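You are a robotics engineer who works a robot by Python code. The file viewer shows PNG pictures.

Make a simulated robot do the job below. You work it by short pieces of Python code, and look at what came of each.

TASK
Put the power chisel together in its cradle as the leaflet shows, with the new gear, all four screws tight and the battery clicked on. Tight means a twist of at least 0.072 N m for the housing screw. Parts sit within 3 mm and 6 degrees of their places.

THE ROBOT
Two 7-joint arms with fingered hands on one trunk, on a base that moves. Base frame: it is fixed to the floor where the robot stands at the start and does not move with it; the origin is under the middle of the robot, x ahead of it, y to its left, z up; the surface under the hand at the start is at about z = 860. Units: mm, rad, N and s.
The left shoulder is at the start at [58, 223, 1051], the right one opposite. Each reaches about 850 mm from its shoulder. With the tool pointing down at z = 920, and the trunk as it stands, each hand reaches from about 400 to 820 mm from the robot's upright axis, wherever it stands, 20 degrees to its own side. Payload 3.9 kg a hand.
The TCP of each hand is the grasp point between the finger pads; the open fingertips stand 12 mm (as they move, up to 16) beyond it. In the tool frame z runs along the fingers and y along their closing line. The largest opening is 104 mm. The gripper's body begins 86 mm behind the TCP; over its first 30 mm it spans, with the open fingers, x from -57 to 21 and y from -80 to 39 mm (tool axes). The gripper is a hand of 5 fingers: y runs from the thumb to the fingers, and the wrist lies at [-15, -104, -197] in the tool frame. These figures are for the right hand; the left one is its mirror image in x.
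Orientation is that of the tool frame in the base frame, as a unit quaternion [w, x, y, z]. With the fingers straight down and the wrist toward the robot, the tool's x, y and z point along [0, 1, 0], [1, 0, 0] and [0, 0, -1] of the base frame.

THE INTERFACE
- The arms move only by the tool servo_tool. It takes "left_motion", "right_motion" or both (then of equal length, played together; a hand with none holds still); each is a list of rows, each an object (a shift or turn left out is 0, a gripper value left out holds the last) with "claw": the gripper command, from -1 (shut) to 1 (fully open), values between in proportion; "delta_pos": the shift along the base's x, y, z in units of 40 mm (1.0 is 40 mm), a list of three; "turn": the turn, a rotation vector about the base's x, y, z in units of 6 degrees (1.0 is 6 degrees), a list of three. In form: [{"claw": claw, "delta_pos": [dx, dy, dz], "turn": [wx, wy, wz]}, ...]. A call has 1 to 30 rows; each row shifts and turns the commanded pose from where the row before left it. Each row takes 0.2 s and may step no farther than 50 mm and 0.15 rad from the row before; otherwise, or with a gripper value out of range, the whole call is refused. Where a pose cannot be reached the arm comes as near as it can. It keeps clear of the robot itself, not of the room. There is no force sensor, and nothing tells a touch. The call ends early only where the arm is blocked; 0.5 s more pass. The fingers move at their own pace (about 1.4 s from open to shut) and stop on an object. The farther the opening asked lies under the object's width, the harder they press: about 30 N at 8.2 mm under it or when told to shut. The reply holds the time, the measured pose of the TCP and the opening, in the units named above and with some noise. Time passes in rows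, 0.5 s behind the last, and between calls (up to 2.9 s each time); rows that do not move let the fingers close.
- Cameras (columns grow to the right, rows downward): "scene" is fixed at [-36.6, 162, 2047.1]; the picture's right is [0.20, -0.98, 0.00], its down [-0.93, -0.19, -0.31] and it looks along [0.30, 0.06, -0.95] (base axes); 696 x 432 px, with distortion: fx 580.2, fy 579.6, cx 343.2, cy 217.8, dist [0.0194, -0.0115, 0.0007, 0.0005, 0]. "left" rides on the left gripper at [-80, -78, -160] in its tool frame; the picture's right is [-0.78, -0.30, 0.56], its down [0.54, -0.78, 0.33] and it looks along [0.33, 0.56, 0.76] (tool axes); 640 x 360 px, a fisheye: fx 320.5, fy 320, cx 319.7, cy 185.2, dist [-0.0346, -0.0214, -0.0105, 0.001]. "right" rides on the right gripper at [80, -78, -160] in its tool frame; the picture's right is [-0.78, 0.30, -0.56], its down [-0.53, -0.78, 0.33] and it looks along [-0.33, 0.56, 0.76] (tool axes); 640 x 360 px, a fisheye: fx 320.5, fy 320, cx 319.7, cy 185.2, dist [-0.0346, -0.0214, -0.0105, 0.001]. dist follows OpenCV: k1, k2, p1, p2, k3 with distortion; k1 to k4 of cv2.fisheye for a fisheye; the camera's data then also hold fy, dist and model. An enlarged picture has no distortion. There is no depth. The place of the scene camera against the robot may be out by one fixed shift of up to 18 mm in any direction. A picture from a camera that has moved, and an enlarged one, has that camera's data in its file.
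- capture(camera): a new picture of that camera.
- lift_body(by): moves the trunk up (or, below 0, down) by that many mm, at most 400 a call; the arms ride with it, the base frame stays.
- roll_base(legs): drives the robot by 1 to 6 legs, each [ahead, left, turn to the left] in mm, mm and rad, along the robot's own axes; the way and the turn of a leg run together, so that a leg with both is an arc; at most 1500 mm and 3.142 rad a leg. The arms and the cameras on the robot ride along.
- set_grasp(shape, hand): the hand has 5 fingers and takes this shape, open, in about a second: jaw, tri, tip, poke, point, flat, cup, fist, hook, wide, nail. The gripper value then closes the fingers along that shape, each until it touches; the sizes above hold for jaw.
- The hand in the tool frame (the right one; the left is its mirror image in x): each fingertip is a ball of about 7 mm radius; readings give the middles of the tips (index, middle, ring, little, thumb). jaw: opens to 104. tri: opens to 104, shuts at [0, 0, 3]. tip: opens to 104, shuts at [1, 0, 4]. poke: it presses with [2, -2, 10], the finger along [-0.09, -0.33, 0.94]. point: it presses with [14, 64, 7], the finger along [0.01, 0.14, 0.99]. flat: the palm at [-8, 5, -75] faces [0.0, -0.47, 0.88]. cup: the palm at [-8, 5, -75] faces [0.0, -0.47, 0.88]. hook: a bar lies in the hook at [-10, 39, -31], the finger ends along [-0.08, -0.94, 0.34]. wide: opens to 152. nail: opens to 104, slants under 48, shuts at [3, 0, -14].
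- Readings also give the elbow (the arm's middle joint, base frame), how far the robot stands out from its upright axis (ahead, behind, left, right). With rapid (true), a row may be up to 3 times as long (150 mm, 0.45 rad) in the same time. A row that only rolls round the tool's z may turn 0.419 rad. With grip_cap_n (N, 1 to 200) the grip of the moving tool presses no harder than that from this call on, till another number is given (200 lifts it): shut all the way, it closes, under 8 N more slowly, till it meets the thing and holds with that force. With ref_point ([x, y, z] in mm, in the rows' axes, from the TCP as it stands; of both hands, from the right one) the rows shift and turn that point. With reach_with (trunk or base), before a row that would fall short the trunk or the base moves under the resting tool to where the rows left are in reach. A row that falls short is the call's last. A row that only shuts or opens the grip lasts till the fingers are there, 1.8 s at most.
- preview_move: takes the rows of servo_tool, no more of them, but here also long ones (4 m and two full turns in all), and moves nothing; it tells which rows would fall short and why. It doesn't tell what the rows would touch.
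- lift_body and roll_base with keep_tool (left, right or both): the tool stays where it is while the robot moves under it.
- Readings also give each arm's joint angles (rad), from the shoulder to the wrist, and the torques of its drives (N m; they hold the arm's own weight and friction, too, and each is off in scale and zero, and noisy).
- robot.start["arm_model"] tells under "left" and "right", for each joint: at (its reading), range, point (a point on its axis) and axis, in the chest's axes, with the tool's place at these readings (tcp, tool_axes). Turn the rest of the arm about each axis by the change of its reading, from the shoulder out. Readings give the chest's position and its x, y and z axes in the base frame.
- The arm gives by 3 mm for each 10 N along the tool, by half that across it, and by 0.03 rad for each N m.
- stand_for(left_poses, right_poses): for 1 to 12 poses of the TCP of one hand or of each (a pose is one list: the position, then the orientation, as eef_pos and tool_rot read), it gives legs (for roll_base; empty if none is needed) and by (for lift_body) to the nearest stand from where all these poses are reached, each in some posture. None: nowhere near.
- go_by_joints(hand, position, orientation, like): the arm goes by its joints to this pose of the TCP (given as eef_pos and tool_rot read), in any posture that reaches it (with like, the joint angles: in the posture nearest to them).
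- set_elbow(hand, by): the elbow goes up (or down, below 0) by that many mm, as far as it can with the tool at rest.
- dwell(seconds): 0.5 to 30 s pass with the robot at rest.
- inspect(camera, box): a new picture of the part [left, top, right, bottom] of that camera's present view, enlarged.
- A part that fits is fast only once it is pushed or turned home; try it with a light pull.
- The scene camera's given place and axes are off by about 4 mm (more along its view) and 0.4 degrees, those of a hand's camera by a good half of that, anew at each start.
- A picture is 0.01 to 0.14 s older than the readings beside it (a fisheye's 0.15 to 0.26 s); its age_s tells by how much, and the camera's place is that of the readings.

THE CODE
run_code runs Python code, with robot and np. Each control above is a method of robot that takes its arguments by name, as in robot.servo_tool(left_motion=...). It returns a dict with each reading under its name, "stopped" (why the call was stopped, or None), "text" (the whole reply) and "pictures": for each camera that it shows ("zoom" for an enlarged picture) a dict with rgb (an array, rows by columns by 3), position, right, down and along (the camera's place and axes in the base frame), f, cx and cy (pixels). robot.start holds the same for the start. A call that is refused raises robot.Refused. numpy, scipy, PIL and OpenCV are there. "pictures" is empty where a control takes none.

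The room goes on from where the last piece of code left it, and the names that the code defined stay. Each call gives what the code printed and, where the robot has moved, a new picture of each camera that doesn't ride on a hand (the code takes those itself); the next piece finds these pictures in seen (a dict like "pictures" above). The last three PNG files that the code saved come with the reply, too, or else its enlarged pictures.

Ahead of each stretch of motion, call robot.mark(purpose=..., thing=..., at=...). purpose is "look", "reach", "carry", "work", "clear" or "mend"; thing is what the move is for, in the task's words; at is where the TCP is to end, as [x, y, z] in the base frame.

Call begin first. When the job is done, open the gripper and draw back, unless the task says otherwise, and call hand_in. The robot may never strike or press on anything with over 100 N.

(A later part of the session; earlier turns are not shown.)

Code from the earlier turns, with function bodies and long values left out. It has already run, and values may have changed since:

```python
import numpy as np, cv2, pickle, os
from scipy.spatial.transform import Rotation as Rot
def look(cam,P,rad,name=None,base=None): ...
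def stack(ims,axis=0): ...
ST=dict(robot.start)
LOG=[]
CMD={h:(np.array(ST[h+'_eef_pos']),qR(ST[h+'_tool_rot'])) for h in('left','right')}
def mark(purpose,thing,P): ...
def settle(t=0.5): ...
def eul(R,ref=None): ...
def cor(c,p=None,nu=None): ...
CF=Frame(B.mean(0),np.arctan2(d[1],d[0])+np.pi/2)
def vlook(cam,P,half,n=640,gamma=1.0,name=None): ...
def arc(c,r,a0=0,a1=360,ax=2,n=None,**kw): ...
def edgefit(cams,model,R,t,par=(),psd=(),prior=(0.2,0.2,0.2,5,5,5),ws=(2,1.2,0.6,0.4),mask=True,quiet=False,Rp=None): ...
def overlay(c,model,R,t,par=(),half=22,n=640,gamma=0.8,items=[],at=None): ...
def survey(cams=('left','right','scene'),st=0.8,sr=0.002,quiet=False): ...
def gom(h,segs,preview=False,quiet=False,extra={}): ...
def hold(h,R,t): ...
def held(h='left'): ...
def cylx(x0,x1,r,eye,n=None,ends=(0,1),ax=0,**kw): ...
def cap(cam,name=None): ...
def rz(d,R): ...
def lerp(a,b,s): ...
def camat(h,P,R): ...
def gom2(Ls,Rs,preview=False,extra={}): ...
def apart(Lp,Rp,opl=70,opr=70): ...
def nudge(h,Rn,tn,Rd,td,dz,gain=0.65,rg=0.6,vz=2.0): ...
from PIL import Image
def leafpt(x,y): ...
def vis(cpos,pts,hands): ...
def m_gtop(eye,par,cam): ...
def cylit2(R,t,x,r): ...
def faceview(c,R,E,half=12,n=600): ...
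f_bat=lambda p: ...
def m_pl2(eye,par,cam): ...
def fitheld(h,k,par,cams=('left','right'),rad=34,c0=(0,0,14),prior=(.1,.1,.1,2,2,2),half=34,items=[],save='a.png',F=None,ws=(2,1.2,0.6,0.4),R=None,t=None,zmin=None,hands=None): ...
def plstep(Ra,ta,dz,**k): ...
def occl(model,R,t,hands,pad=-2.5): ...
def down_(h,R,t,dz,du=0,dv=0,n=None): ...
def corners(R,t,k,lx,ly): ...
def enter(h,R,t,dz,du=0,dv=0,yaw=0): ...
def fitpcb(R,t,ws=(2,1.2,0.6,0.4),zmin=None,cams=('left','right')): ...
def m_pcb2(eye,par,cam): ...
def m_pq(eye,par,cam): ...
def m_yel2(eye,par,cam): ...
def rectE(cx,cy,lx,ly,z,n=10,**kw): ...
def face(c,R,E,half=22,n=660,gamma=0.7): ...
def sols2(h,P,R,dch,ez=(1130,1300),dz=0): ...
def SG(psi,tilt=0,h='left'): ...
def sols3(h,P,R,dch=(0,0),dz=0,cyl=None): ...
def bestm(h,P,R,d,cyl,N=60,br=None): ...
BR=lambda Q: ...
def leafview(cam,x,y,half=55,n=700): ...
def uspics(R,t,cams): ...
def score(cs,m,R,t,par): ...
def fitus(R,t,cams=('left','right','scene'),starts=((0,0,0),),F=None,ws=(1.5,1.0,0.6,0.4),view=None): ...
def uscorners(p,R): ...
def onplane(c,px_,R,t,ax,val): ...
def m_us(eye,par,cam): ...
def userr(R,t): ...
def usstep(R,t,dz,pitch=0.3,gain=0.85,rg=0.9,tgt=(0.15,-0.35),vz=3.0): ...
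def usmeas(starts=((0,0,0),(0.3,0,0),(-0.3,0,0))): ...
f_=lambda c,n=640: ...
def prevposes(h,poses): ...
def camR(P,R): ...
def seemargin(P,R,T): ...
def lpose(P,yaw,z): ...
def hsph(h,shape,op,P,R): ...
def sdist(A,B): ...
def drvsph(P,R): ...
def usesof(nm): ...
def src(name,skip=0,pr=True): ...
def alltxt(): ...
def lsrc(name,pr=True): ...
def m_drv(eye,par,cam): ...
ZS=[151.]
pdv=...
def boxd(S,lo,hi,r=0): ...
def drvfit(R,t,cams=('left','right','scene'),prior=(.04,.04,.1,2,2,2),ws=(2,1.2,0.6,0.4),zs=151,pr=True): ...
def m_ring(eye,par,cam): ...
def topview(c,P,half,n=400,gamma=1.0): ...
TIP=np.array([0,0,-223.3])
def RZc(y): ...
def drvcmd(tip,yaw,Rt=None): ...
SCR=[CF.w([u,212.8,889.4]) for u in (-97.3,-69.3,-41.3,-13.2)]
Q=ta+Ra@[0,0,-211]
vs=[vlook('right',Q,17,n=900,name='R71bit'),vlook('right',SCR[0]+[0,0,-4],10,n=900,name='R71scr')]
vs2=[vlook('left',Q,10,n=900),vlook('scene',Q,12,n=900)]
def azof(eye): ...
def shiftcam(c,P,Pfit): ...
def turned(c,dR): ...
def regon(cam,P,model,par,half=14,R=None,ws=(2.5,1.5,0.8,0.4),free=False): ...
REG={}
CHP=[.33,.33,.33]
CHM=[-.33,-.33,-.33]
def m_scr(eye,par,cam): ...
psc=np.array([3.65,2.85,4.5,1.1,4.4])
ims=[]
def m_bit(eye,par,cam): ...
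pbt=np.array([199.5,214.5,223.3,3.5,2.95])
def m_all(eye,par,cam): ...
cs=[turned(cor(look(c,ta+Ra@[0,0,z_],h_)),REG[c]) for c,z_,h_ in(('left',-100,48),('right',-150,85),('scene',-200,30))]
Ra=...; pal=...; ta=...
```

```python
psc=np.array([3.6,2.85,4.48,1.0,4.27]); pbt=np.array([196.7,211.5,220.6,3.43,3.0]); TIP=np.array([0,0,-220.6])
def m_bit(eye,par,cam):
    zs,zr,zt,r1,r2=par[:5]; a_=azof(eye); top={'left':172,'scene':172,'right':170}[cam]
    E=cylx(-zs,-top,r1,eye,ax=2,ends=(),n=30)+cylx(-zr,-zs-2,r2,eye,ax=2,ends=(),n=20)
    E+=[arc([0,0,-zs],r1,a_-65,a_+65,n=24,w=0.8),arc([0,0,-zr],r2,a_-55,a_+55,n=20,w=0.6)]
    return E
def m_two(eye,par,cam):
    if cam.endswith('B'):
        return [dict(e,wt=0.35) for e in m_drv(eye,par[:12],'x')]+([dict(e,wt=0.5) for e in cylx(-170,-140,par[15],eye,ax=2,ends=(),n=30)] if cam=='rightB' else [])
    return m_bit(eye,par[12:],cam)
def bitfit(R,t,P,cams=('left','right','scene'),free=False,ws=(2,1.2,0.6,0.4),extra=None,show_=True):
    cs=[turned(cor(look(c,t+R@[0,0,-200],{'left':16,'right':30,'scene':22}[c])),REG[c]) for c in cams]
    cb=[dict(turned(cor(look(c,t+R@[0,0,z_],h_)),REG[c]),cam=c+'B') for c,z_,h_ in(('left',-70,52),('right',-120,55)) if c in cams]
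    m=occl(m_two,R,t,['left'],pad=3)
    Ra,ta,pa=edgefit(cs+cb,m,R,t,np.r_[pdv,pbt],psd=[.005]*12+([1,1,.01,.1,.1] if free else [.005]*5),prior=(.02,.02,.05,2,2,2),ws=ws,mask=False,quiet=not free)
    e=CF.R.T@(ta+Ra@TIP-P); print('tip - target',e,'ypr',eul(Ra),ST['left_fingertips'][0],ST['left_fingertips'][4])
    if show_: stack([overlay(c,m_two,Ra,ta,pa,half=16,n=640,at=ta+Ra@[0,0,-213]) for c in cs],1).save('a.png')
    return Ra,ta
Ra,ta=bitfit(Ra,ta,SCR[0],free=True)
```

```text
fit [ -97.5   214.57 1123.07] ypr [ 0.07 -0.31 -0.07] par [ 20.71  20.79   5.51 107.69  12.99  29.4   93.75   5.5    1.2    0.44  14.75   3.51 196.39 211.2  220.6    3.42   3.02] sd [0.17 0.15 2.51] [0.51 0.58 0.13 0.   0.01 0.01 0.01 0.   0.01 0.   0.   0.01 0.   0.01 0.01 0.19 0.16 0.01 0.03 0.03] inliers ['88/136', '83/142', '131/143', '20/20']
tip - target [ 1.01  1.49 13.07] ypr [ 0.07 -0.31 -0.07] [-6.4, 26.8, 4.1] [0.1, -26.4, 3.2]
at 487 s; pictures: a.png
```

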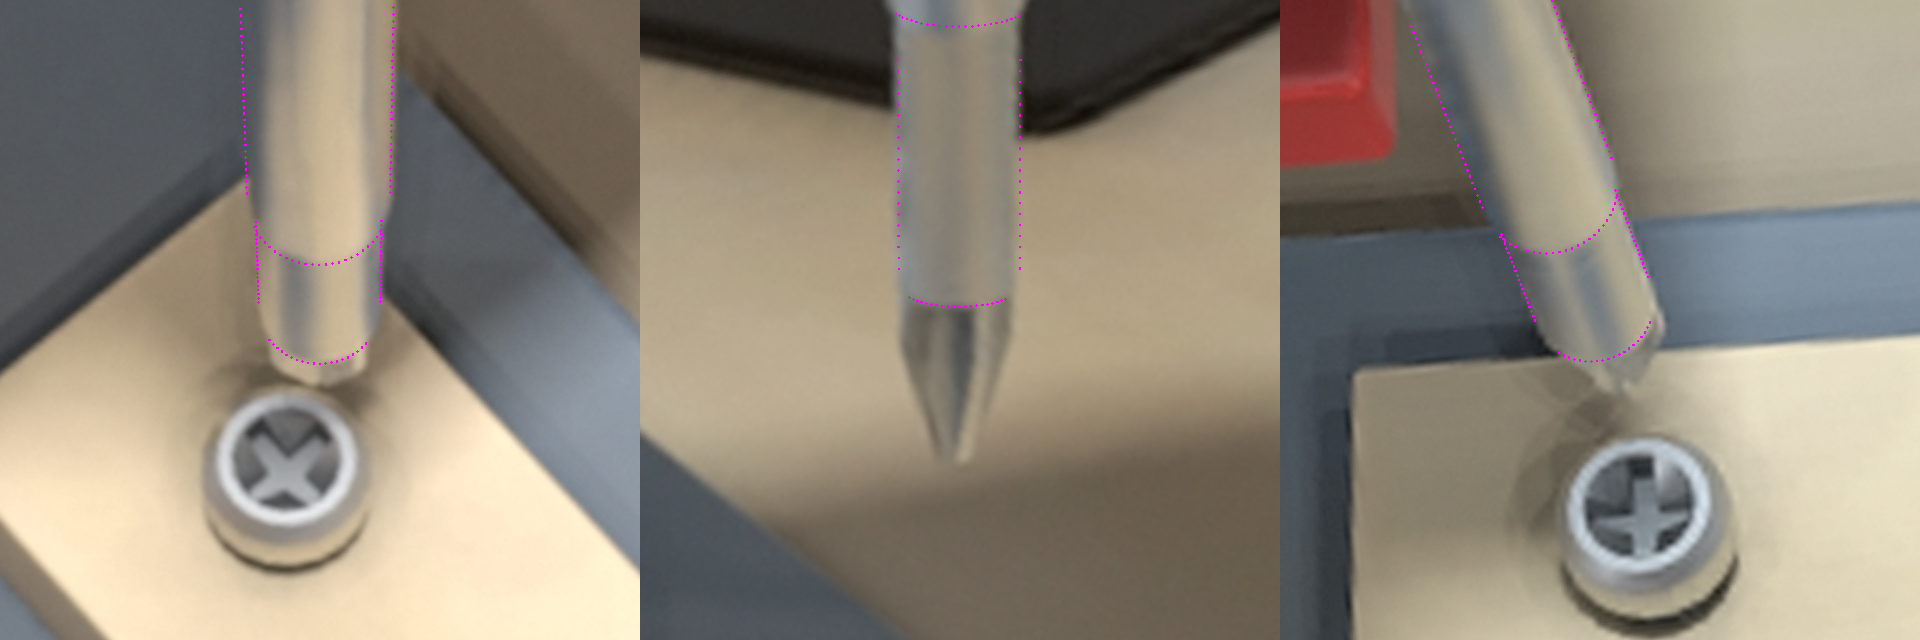

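```python
exec(src('bitfit',pr=False).replace("m=occl(m_two,R,t,['left'],pad=3)","mo=occl(m_two,R,t,['left'],pad=3); m=lambda e,p,c: mo(e,p,c) if c=='leftB' else m_two(e,p,c)"))
pbt[:2]=[196.5,211.3]; TIP=np.array([0,0,-220.4])
def reg(P,model,par,cams=('left','right','scene'),half=12,pr=True):
    for cam in cams:
        dR,c,sc,off,p1=regon(cam,P,model,par,half=half); REG[cam]=dR
        if pr: print('  ',cam,'%.0f'%sc,off,end='')
    if pr: print()
def tipmove(R,t,P,dz,yaw=None,gain=0.9,rg=0.8,vz=4.0,n0=None):
    """centres the tip over P and sets the driver upright on the way down by dz"""
    hold('left',R,t); tp=t+R@TIP; e=P-tp; e[2]=0; Rd=RZc(eul(R)[0] if yaw is None else yaw); Rd=Rot.from_rotvec(rg*Rot.from_matrix(Rd@R.T).as_rotvec()).as_matrix()@R
    d1=max(0,min(dz,(tp[2]-P[2])-3)*0.6) if n0 is None else 0
    P1,R1=drvcmd(tp+gain*e,0,Rd); segs=[([(P1-[0,0,d1],R1)],dict(n=n0 or 2))]
    if dz!=d1: segs.append(([(P1-[0,0,dz],R1)],dict(n=max(1,int(round(abs(dz-d1)/vz))),ease=False)))
    gom('left',segs,quiet=True); settle(); survey(quiet=True); return held('left')
Ra,ta=bitfit(Ra,ta,SCR[0],show_=False)
mark('reach','screw',CMD['left'][0]-[0,0,16])
Ra,ta=tipmove(Ra,ta,SCR[0],11,yaw=0.3)
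reg(SCR[0],m_scr,psc); Ra,ta=bitfit(Ra,ta,SCR[0])
```

```text
tip - target [ 1.05  1.34 13.34] ypr [ 0.5  -0.39 -0.34] [-6.4, 26.8, 4.1] [0.1, -26.4, 3.2]
   left 47 [-1.01 -0.28]   right 58 [-0.43 -0.33]   scene 61 [0.22 0.12]
tip - target [1.86 0.54 2.78] ypr [ 0.21 -0.59  0.1 ] [-6.4, 26.8, 4.1] [0.1, -26.4, 3.2]
at 488 s; pictures: scene, a.png
```

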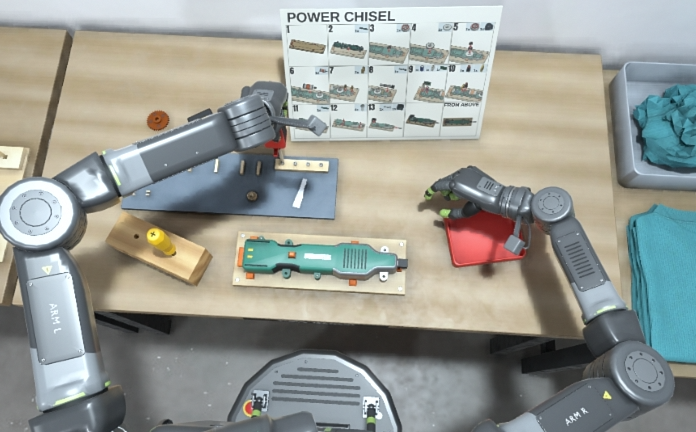

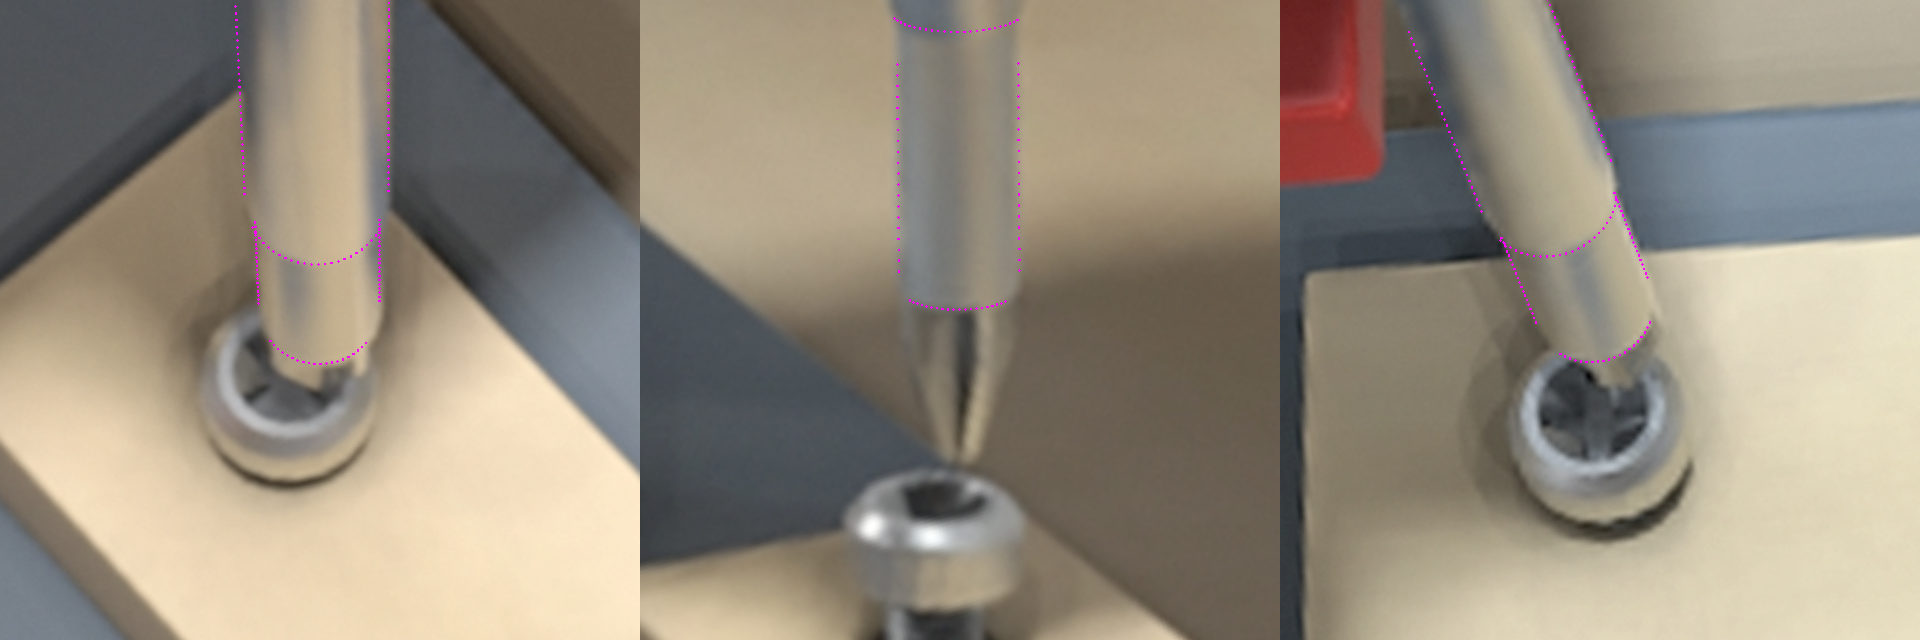

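```python
def incam(R,t):
    c=turned(cor(cap('left')),REG['left']); A=camR(c); print('   tip in the left camera',A.T@(t+R@TIP-c['position']),'top',A.T@(t-c['position']))
incam(Ra,ta)
Ra,ta=tipmove(Ra,ta,SCR[0],1.8,gain=0.85,rg=0,n0=1)
reg(SCR[0],m_scr,psc); Ra,ta=bitfit(Ra,ta,SCR[0]); incam(Ra,ta)
```

```text
tip in the left camera [ 93.32  94.28 335.97] top [-31.7   27.82 167.07]
   left 48 [-0.1  -1.33]   right 56 [-0.47 -0.42]   scene 52 [0.21 0.12]
tip - target [-0.24 -1.24  1.57] ypr [ 1.13 -0.49 -0.1 ] [-6.4, 26.8, 4.1] [0.1, -26.4, 3.2]
   tip in the left camera [ 93.36  94.69 335.29] top [-31.7   27.9  166.55]
at 490 s; pictures: scene, a.png
```

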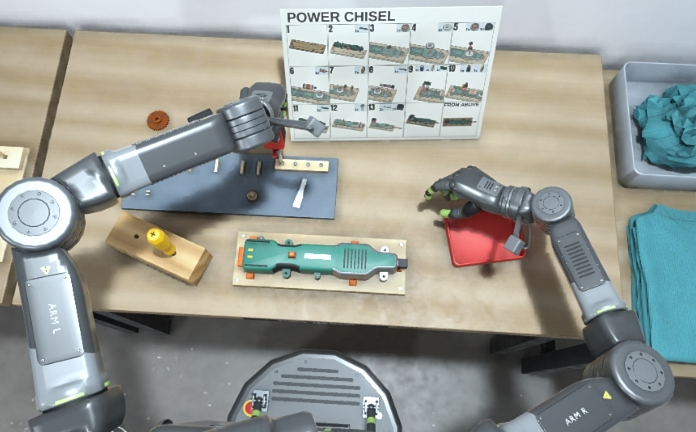

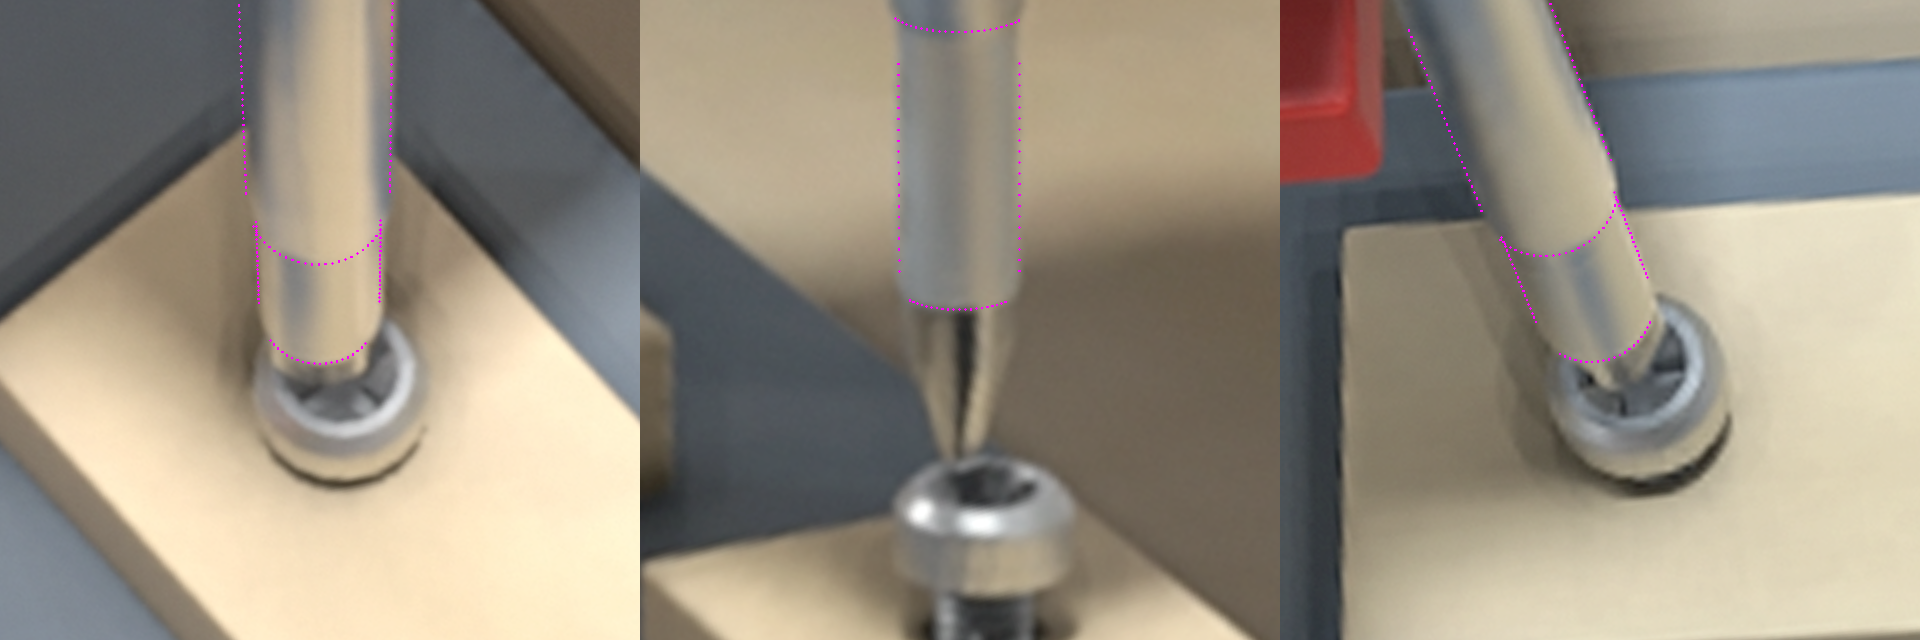

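```python
mark('work','screw',CMD['left'][0]-[0,0,5])
Ra,ta=tipmove(Ra,ta,SCR[0],4.6,gain=0.6,rg=0,n0=1,vz=2.3)
reg(SCR[1],m_scr,psc); Ra,ta=bitfit(Ra,ta,SCR[0]); incam(Ra,ta); print(ST['left_joint torques'])
stack([Image.fromarray(vlook(c,SCR[0],h_)['rgb']) for c,h_ in(('right',14),('left',12),('scene',14))],1).save('b.png')
```

```text
left 77 [-0.79 -1.4 ]   right 60 [-0.39 -0.48]   scene 77 [ 0.26 -0.01]
tip - target [ 0.33 -1.48 -2.99] ypr [ 1.38 -0.6  -0.14] [-6.4, 26.8, 4.1] [0.1, -26.4, 3.2]
   tip in the left camera [ 93.37  94.56 335.29] top [-31.6   28.13 166.33]
[18.84, -0.09, 6.3, -2.19, -0.91, 0.33, -0.06]
at 491 s; pictures: scene, a.png, b.png
```

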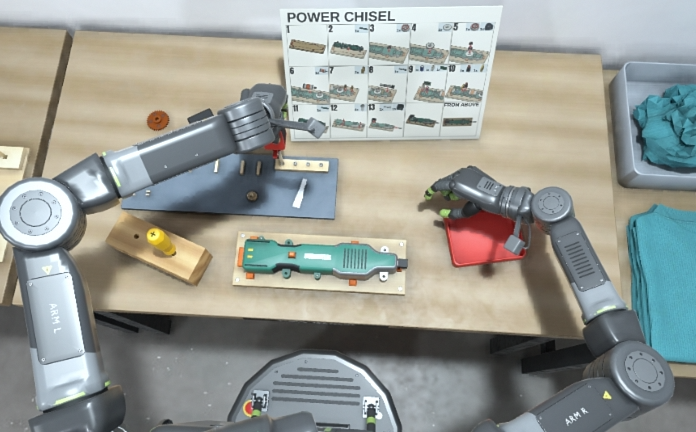

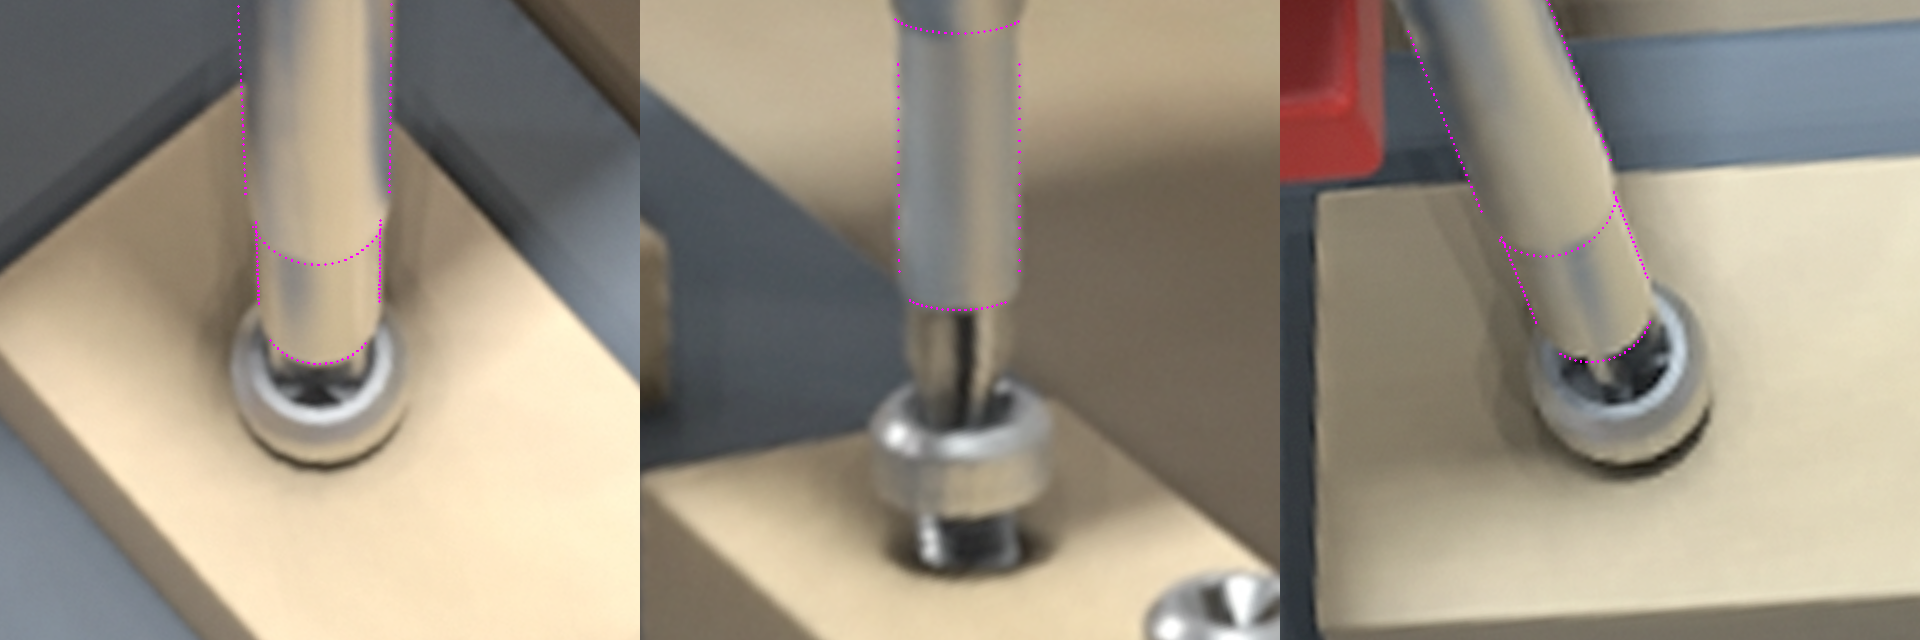

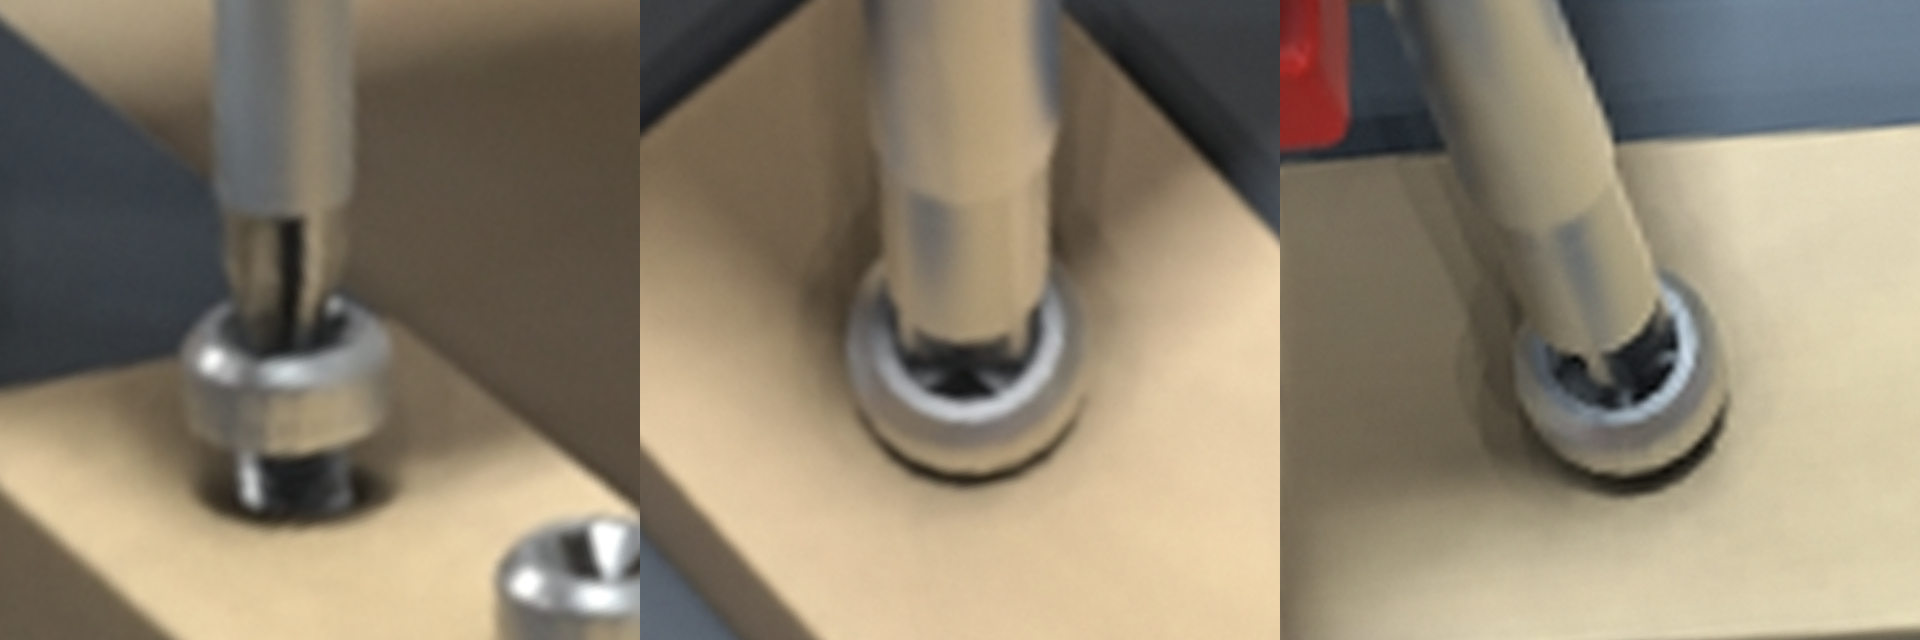

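```python
Pq,Rq=CMD['left']; sh=CF.R@np.array([-0.2,0.9,0])
gom('left',[([(Pq+sh-[0,0,1.0],Rq)],dict(n=1)),([(Pq+sh-[0,0,1.0],Rq)],dict(n=1)),([(Pq+sh+[0,0,6.5],Rq)],dict(n=3))],quiet=True); settle(); survey(quiet=True)
reg(SCR[1],m_scr,psc); Ra,ta=bitfit(*held('left'),SCR[0],show_=False); incam(Ra,ta)
stack([Image.fromarray(vlook(c,SCR[0]+[0,0,2],h_)['rgb']) for c,h_ in(('right',16),('left',12),('scene',14))],1).save('b.png')
```

```text
left 77 [-1.8 -0.5]   right 61 [-0.4  -0.52]   scene 77 [ 0.26 -0.01]
tip - target [ 0.91 -0.31  2.34] ypr [ 0.68 -0.62 -0.16] [-6.4, 26.8, 4.1] [0.1, -26.4, 3.2]
   tip in the left camera [ 93.81  94.9  336.25] top [-30.89  27.96 167.29]
at 493 s; pictures: scene, b.png
```

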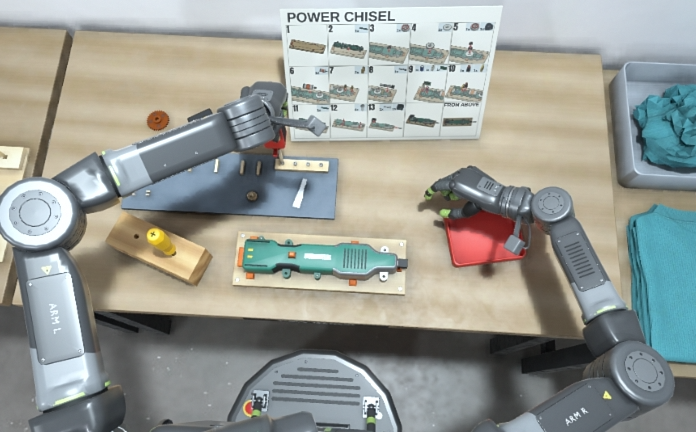

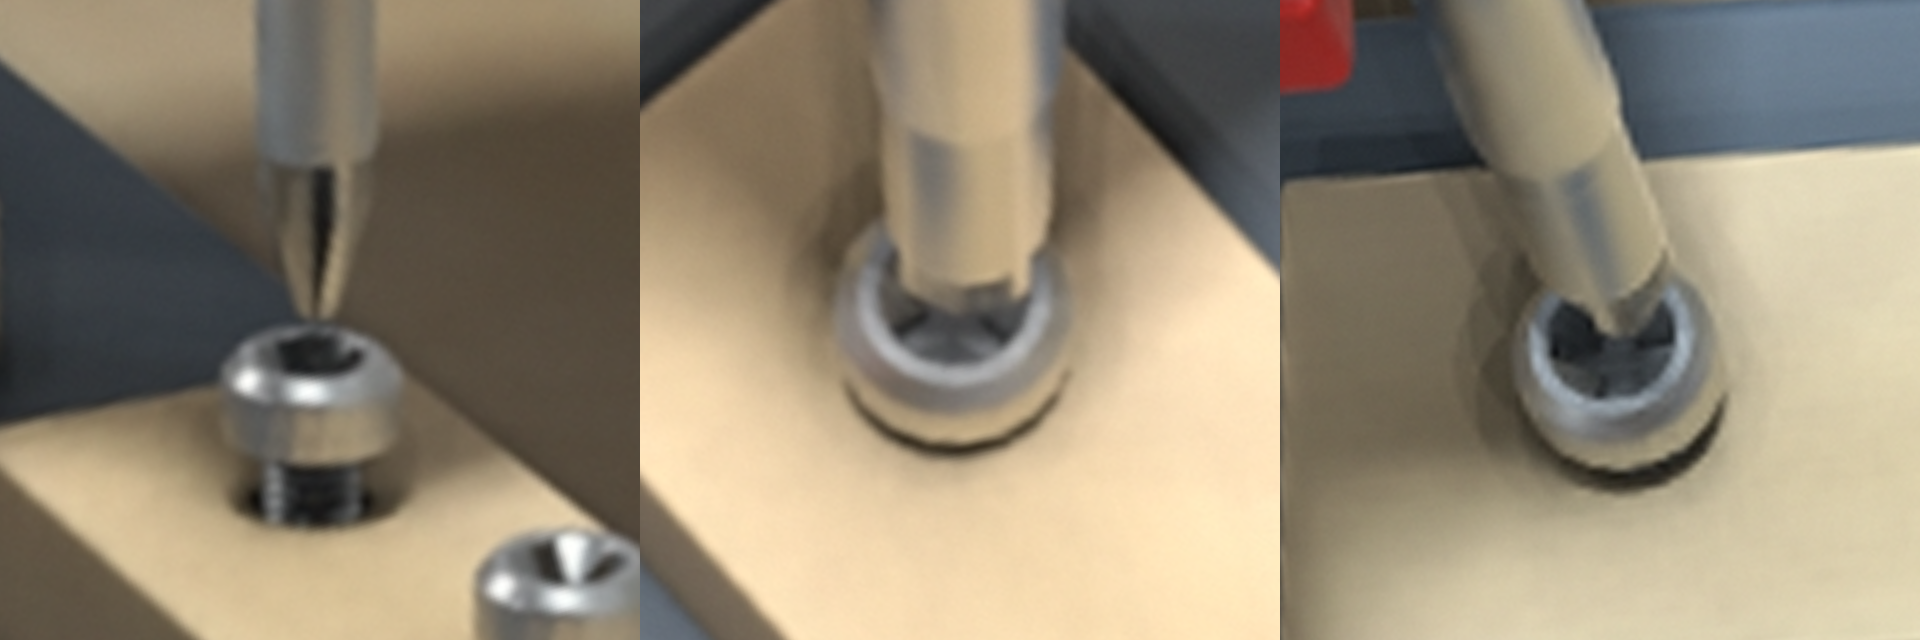

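```python
Ra,ta=tipmove(Ra,ta,SCR[0],2.34+3.0+2.6,gain=0.6,rg=0,n0=1,vz=2.7)
reg(SCR[1],m_scr,psc); Ra,ta=bitfit(Ra,ta,SCR[0],show_=False); incam(Ra,ta); print(ST['left_joint torques'])
stack([Image.fromarray(vlook(c,SCR[0]+[0,0,2],h_)['rgb']) for c,h_ in(('right',16),('left',12),('scene',14))],1).save('b.png')
```

```text
left 77 [-0.28  0.09]   right 59 [-0.45 -0.54]   scene 77 [ 0.26 -0.01]
tip - target [-0.39  0.19 -6.1 ] ypr [ 1.46 -1.03 -0.51] [-6.4, 26.8, 4.1] [0.1, -26.4, 3.2]
   tip in the left camera [ 94.95  95.67 336.68] top [-32.   28.5 169.5]
[17.74, -0.07, 5.82, -2.15, -0.63, 0.1, -0.07]
at 495 s; pictures: scene, b.png
```

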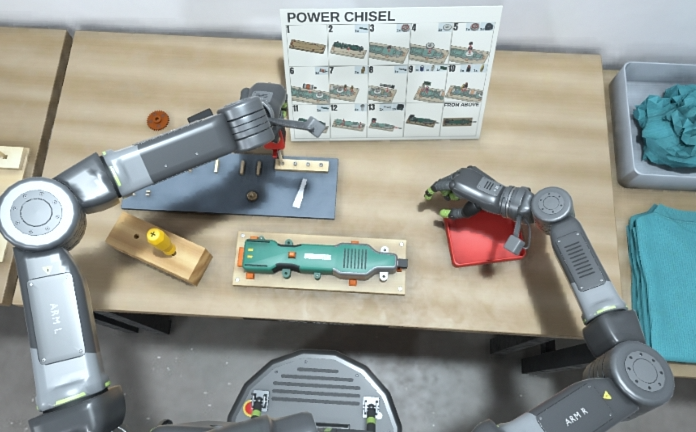

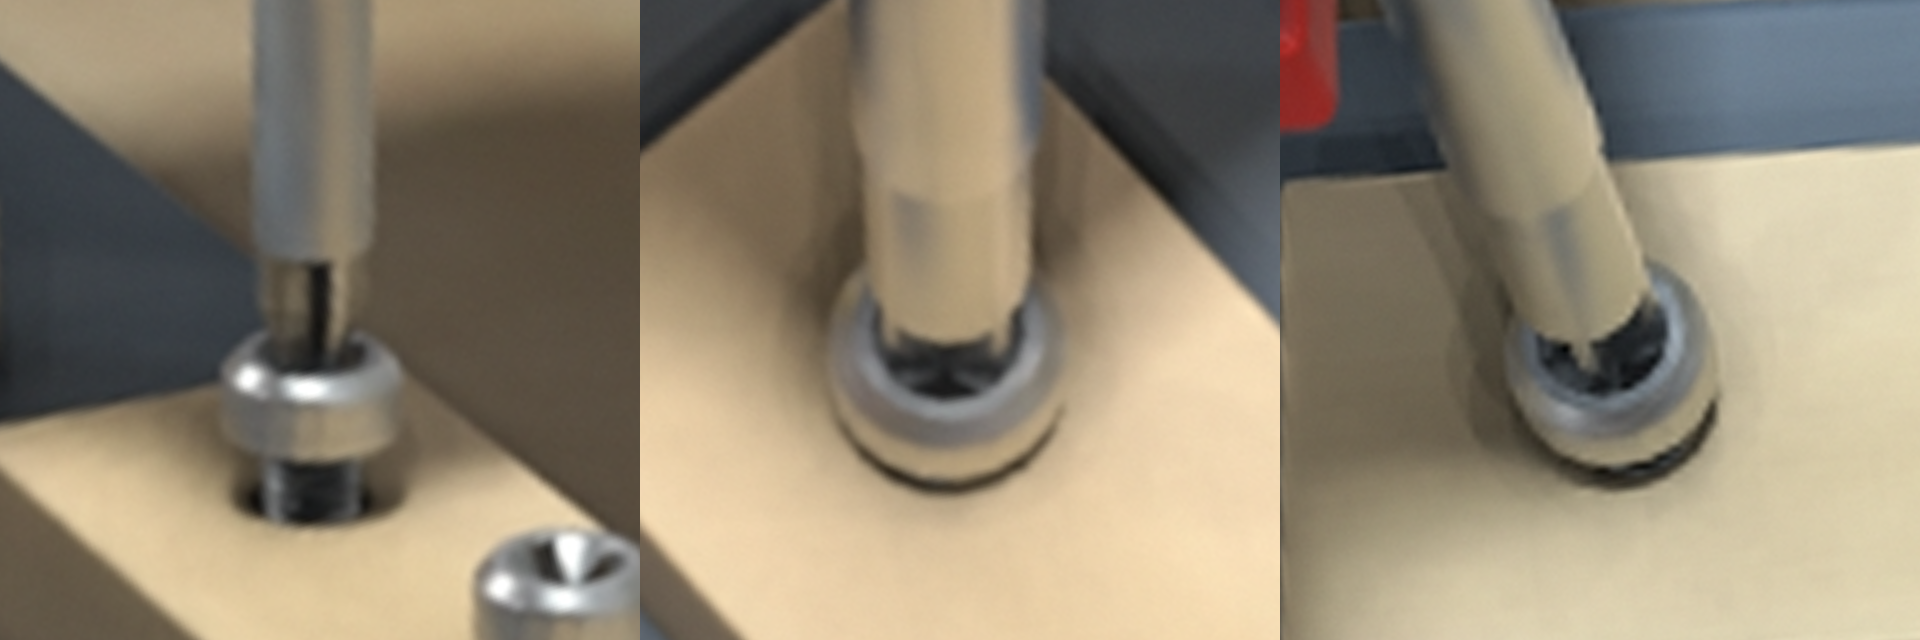

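```python
def bodybit(R,t,P,dz0=0):
    cb=turned(cor(look('right',t+R@[0,0,-115],50)),REG['right']); ct=turned(cor(look('right',t+R@[0,0,-200],30)),REG['right']); out=[]
    for c,m,par in((cb,lambda e,p,cam:m_drv(e,p,'x'),pdv),(ct,m_bit,pbt)):
        best=None
        for d in(-3,-1.5,0,1.5,3,4.5):
            R1,t1,_=edgefit([c],m,R,t+[0,0,d],par,psd=[.005]*len(par),prior=(1e-3,1e-3,1e-3,.3,.3,2),ws=(1.2,0.6,0.4),mask=False,quiet=True); sc=score([c],m,R1,t1,par)
            if best is None or sc>best[0]: best=(sc,t1)
        out.append((best[1]+R@TIP-P)[2]); print('   %.0f'%best[0],CF.R.T@(best[1]+R@TIP-P))
    return out
print(bodybit(Ra,ta,SCR[0]), CF.l(CMD['left'][0]), CF.l(np.array(ST['left_eef_pos'])))
for L_ in LOG[-12:]: print(L_ if not isinstance(L_,dict) else {k:L_[k] for k in list(L_)[:6]})
Image.fromarray(vlook('right',ta+Ra@[0,0,-160],75,n=1000)['rgb']).save('a.png')
```

```text
120 [-0.36  0.1  -3.74]
   106 [-0.4   0.19 -3.37]
[np.float64(-3.736754122665161), np.float64(-3.3690495147543515)] [ -85.97  214.93 1063.86] [ -88.32  213.66 1065.2 ]
{'stopped': None, 'time': 486.4, 'left_eef_pos': [422.8, 390.7, 1083.3], 'left_tool_rot': [-0.012, 0.664, 0.748, -0.004], 'left_opening': 35.9, 'left_shape': 'jaw'}
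{'stopped': None, 'time': 486.9, 'left_eef_pos': [422.9, 390.5, 1083.4], 'left_tool_rot': [-0.012, 0.664, 0.748, -0.004], 'left_opening': 35.9, 'left_shape': 'jaw'}
{'stopped': None, 'time': 488.0, 'left_eef_pos': [420.5, 390.3, 1071.1], 'left_tool_rot': [-0.012, 0.664, 0.748, -0.004], 'left_opening': 35.4, 'left_shape': 'jaw'}
{'stopped': None, 'time': 488.5, 'left_eef_pos': [420.5, 390.4, 1071.4], 'left_tool_rot': [-0.012, 0.664, 0.748, -0.004], 'left_opening': 35.9, 'left_shape': 'jaw'}
{'stopped': None, 'time': 489.1, 'left_eef_pos': [418.8, 393.1, 1070.5], 'left_tool_rot': [-0.012, 0.664, 0.748, -0.004], 'left_opening': 35.9, 'left_shape': 'jaw'}
{'stopped': None, 'time': 489.6, 'left_eef_pos': [419.0, 393.1, 1070.4], 'left_tool_rot': [-0.012, 0.664, 0.748, -0.004], 'left_opening': 35.9, 'left_shape': 'jaw'}
{'stopped': None, 'time': 490.6, 'left_eef_pos': [418.3, 391.5, 1065.0], 'left_tool_rot': [-0.012, 0.664, 0.748, -0.004], 'left_opening': 35.9, 'left_shape': 'jaw'}
{'stopped': None, 'time': 491.2, 'left_eef_pos': [418.4, 391.9, 1064.9], 'left_tool_rot': [-0.012, 0.664, 0.748, -0.004], 'left_opening': 35.9, 'left_shape': 'jaw'}
{'stopped': None, 'time': 492.7, 'left_eef_pos': [420.1, 391.6, 1069.9], 'left_tool_rot': [-0.012, 0.664, 0.748, -0.004], 'left_opening': 35.9, 'left_shape': 'jaw'}
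{'stopped': None, 'time': 493.2, 'left_eef_pos': [420.3, 391.5, 1069.9], 'left_tool_rot': [-0.012, 0.664, 0.748, -0.004], 'left_opening': 35.9, 'left_shape': 'jaw'}
{'stopped': None, 'time': 494.2, 'left_eef_pos': [421.3, 393.3, 1065.4], 'left_tool_rot': [-0.012, 0.664, 0.748, -0.004], 'left_opening': 35.9, 'left_shape': 'jaw'}
{'stopped': None, 'time': 494.7, 'left_eef_pos': [421.5, 393.1, 1065.2], 'left_tool_rot': [-0.012, 0.664, 0.748, -0.004], 'left_opening': 35.9, 'left_shape': 'jaw'}
at 495 s; pictures: a.png
```

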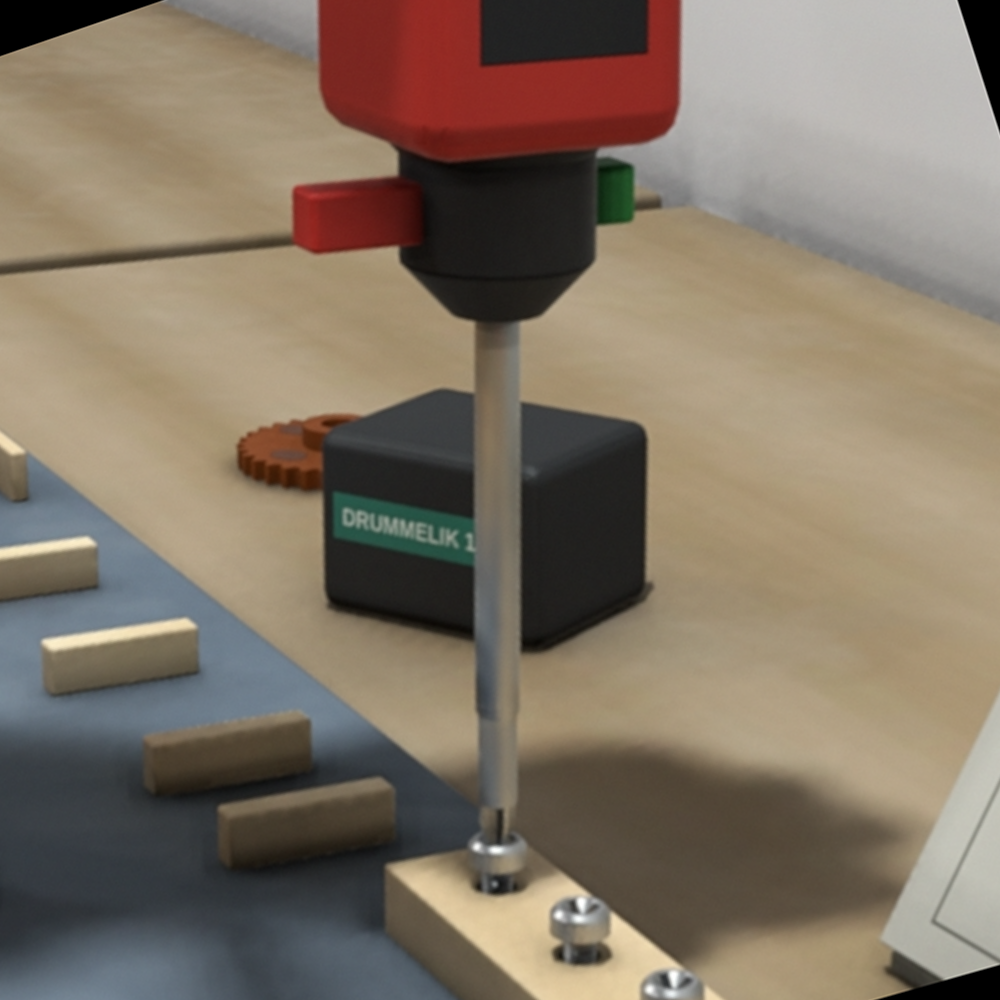

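```python
Pq,Rq=CMD['left']
gom('left',[([(Pq-[0,0,3.0],Rq)],dict(n=2))],quiet=True); v1=vlook('right',SCR[0]+[0,0,2],16); settle(); v2=vlook('right',SCR[0]+[0,0,2],16); survey(quiet=True)
reg(SCR[1],m_scr,psc); print(bodybit(Ra,ta+[0,0,1.5],SCR[0]),ST['left_joint torques'],ST['left_eef_pos'],ST['left_fingertips'])
stack([Image.fromarray(v['rgb']) for v in (v1,v2,vlook('left',SCR[0],12))],1).save('b.png')
```

```text
left 77 [0.62 0.79]   right 60 [-0.5  -0.62]   scene 77 [ 0.25 -0.01]
   114 [-0.26  0.19 -3.76]
   108 [-0.31  0.34 -3.1 ]
[np.float64(-3.764079279931366), np.float64(-3.100290323860463)] [15.68, -0.05, 4.19, -1.59, -0.4, -0.11, -0.1] [421.7, 393.1, 1064.9] [[-6.4, 26.8, 4.1], [11.6, 24.9, 3.2], [27.8, 25.5, -2.0], [43.4, 23.0, -12.4], [0.1, -26.4, 3.2]]
at 508 s; pictures: scene, b.png
```

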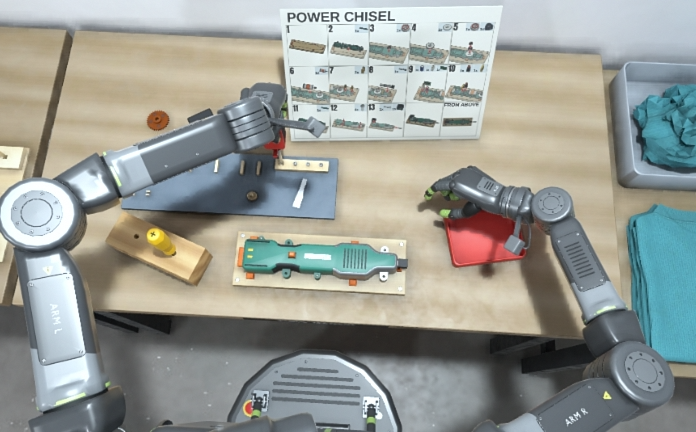

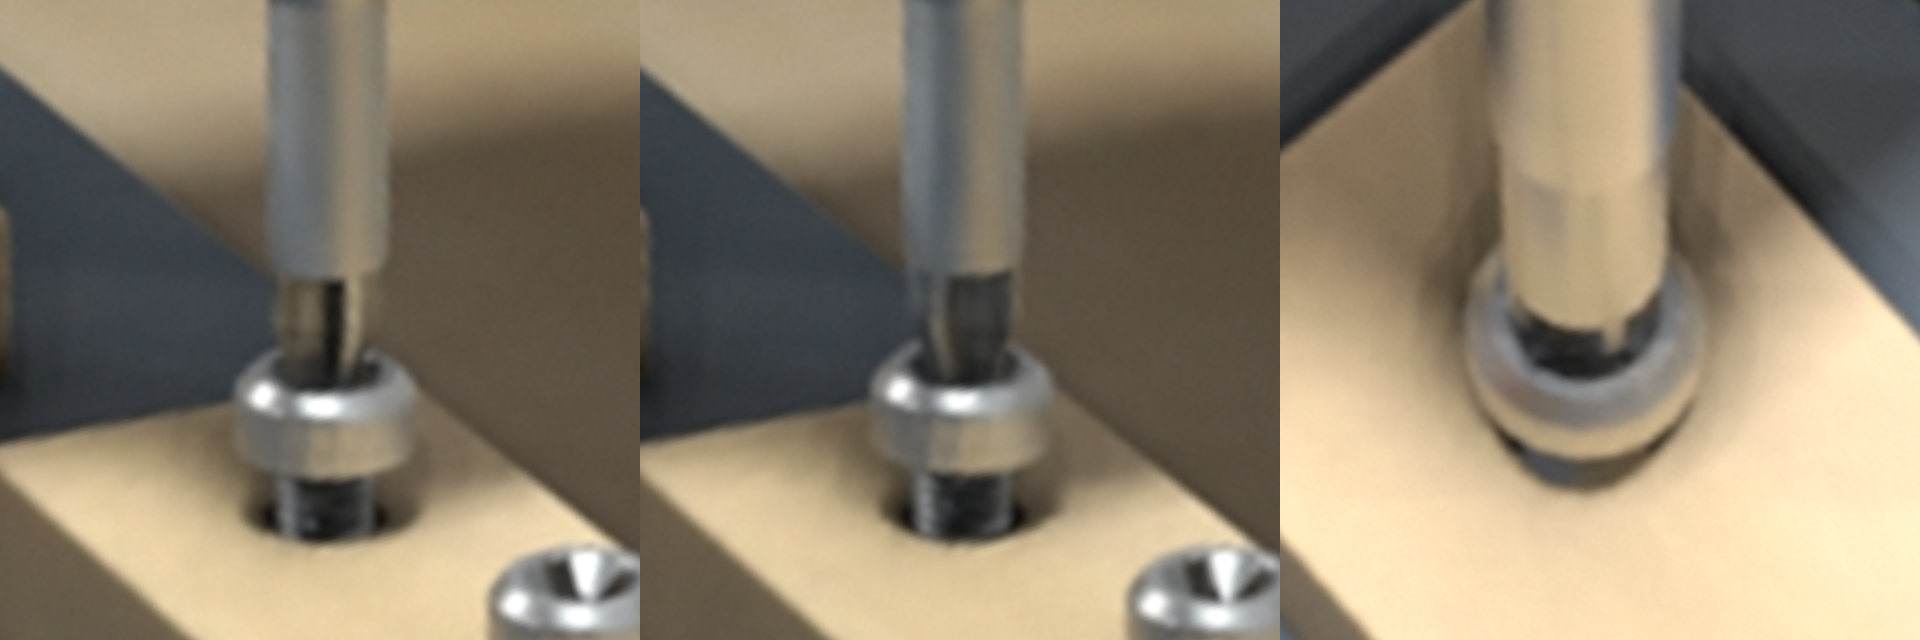

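```python
Pq,Rq=CMD['left']
gom('left',[([(Pq+[0,0,14.0],Rq)],dict(n=4))],quiet=True); settle(); survey(quiet=True)
reg(SCR[1],m_scr,psc); print(ST['left_joint torques'],ST['left_eef_pos'],ST['left_fingertips'],ST['time'])
stack([Image.fromarray(vlook(c,SCR[0]+[0,0,4],h_)['rgb']) for c,h_ in(('right',18),('left',14),('scene',16))],1).save('b.png')
```

```text
left 77 [-1.13 -0.61]   right 60 [-0.37 -0.64]   scene 77 [ 0.24 -0.02]
[19.5, 0.54, 6.42, -2.11, -0.89, 0.27, -0.04] [419.9, 392.5, 1075.1] [[-7.1, 24.5, 4.1], [10.7, 26.1, 1.9], [28.4, 25.2, -0.2], [43.4, 23.0, -12.4], [0.1, -26.4, 3.2]] 513.0
at 513 s; pictures: scene, b.png
```

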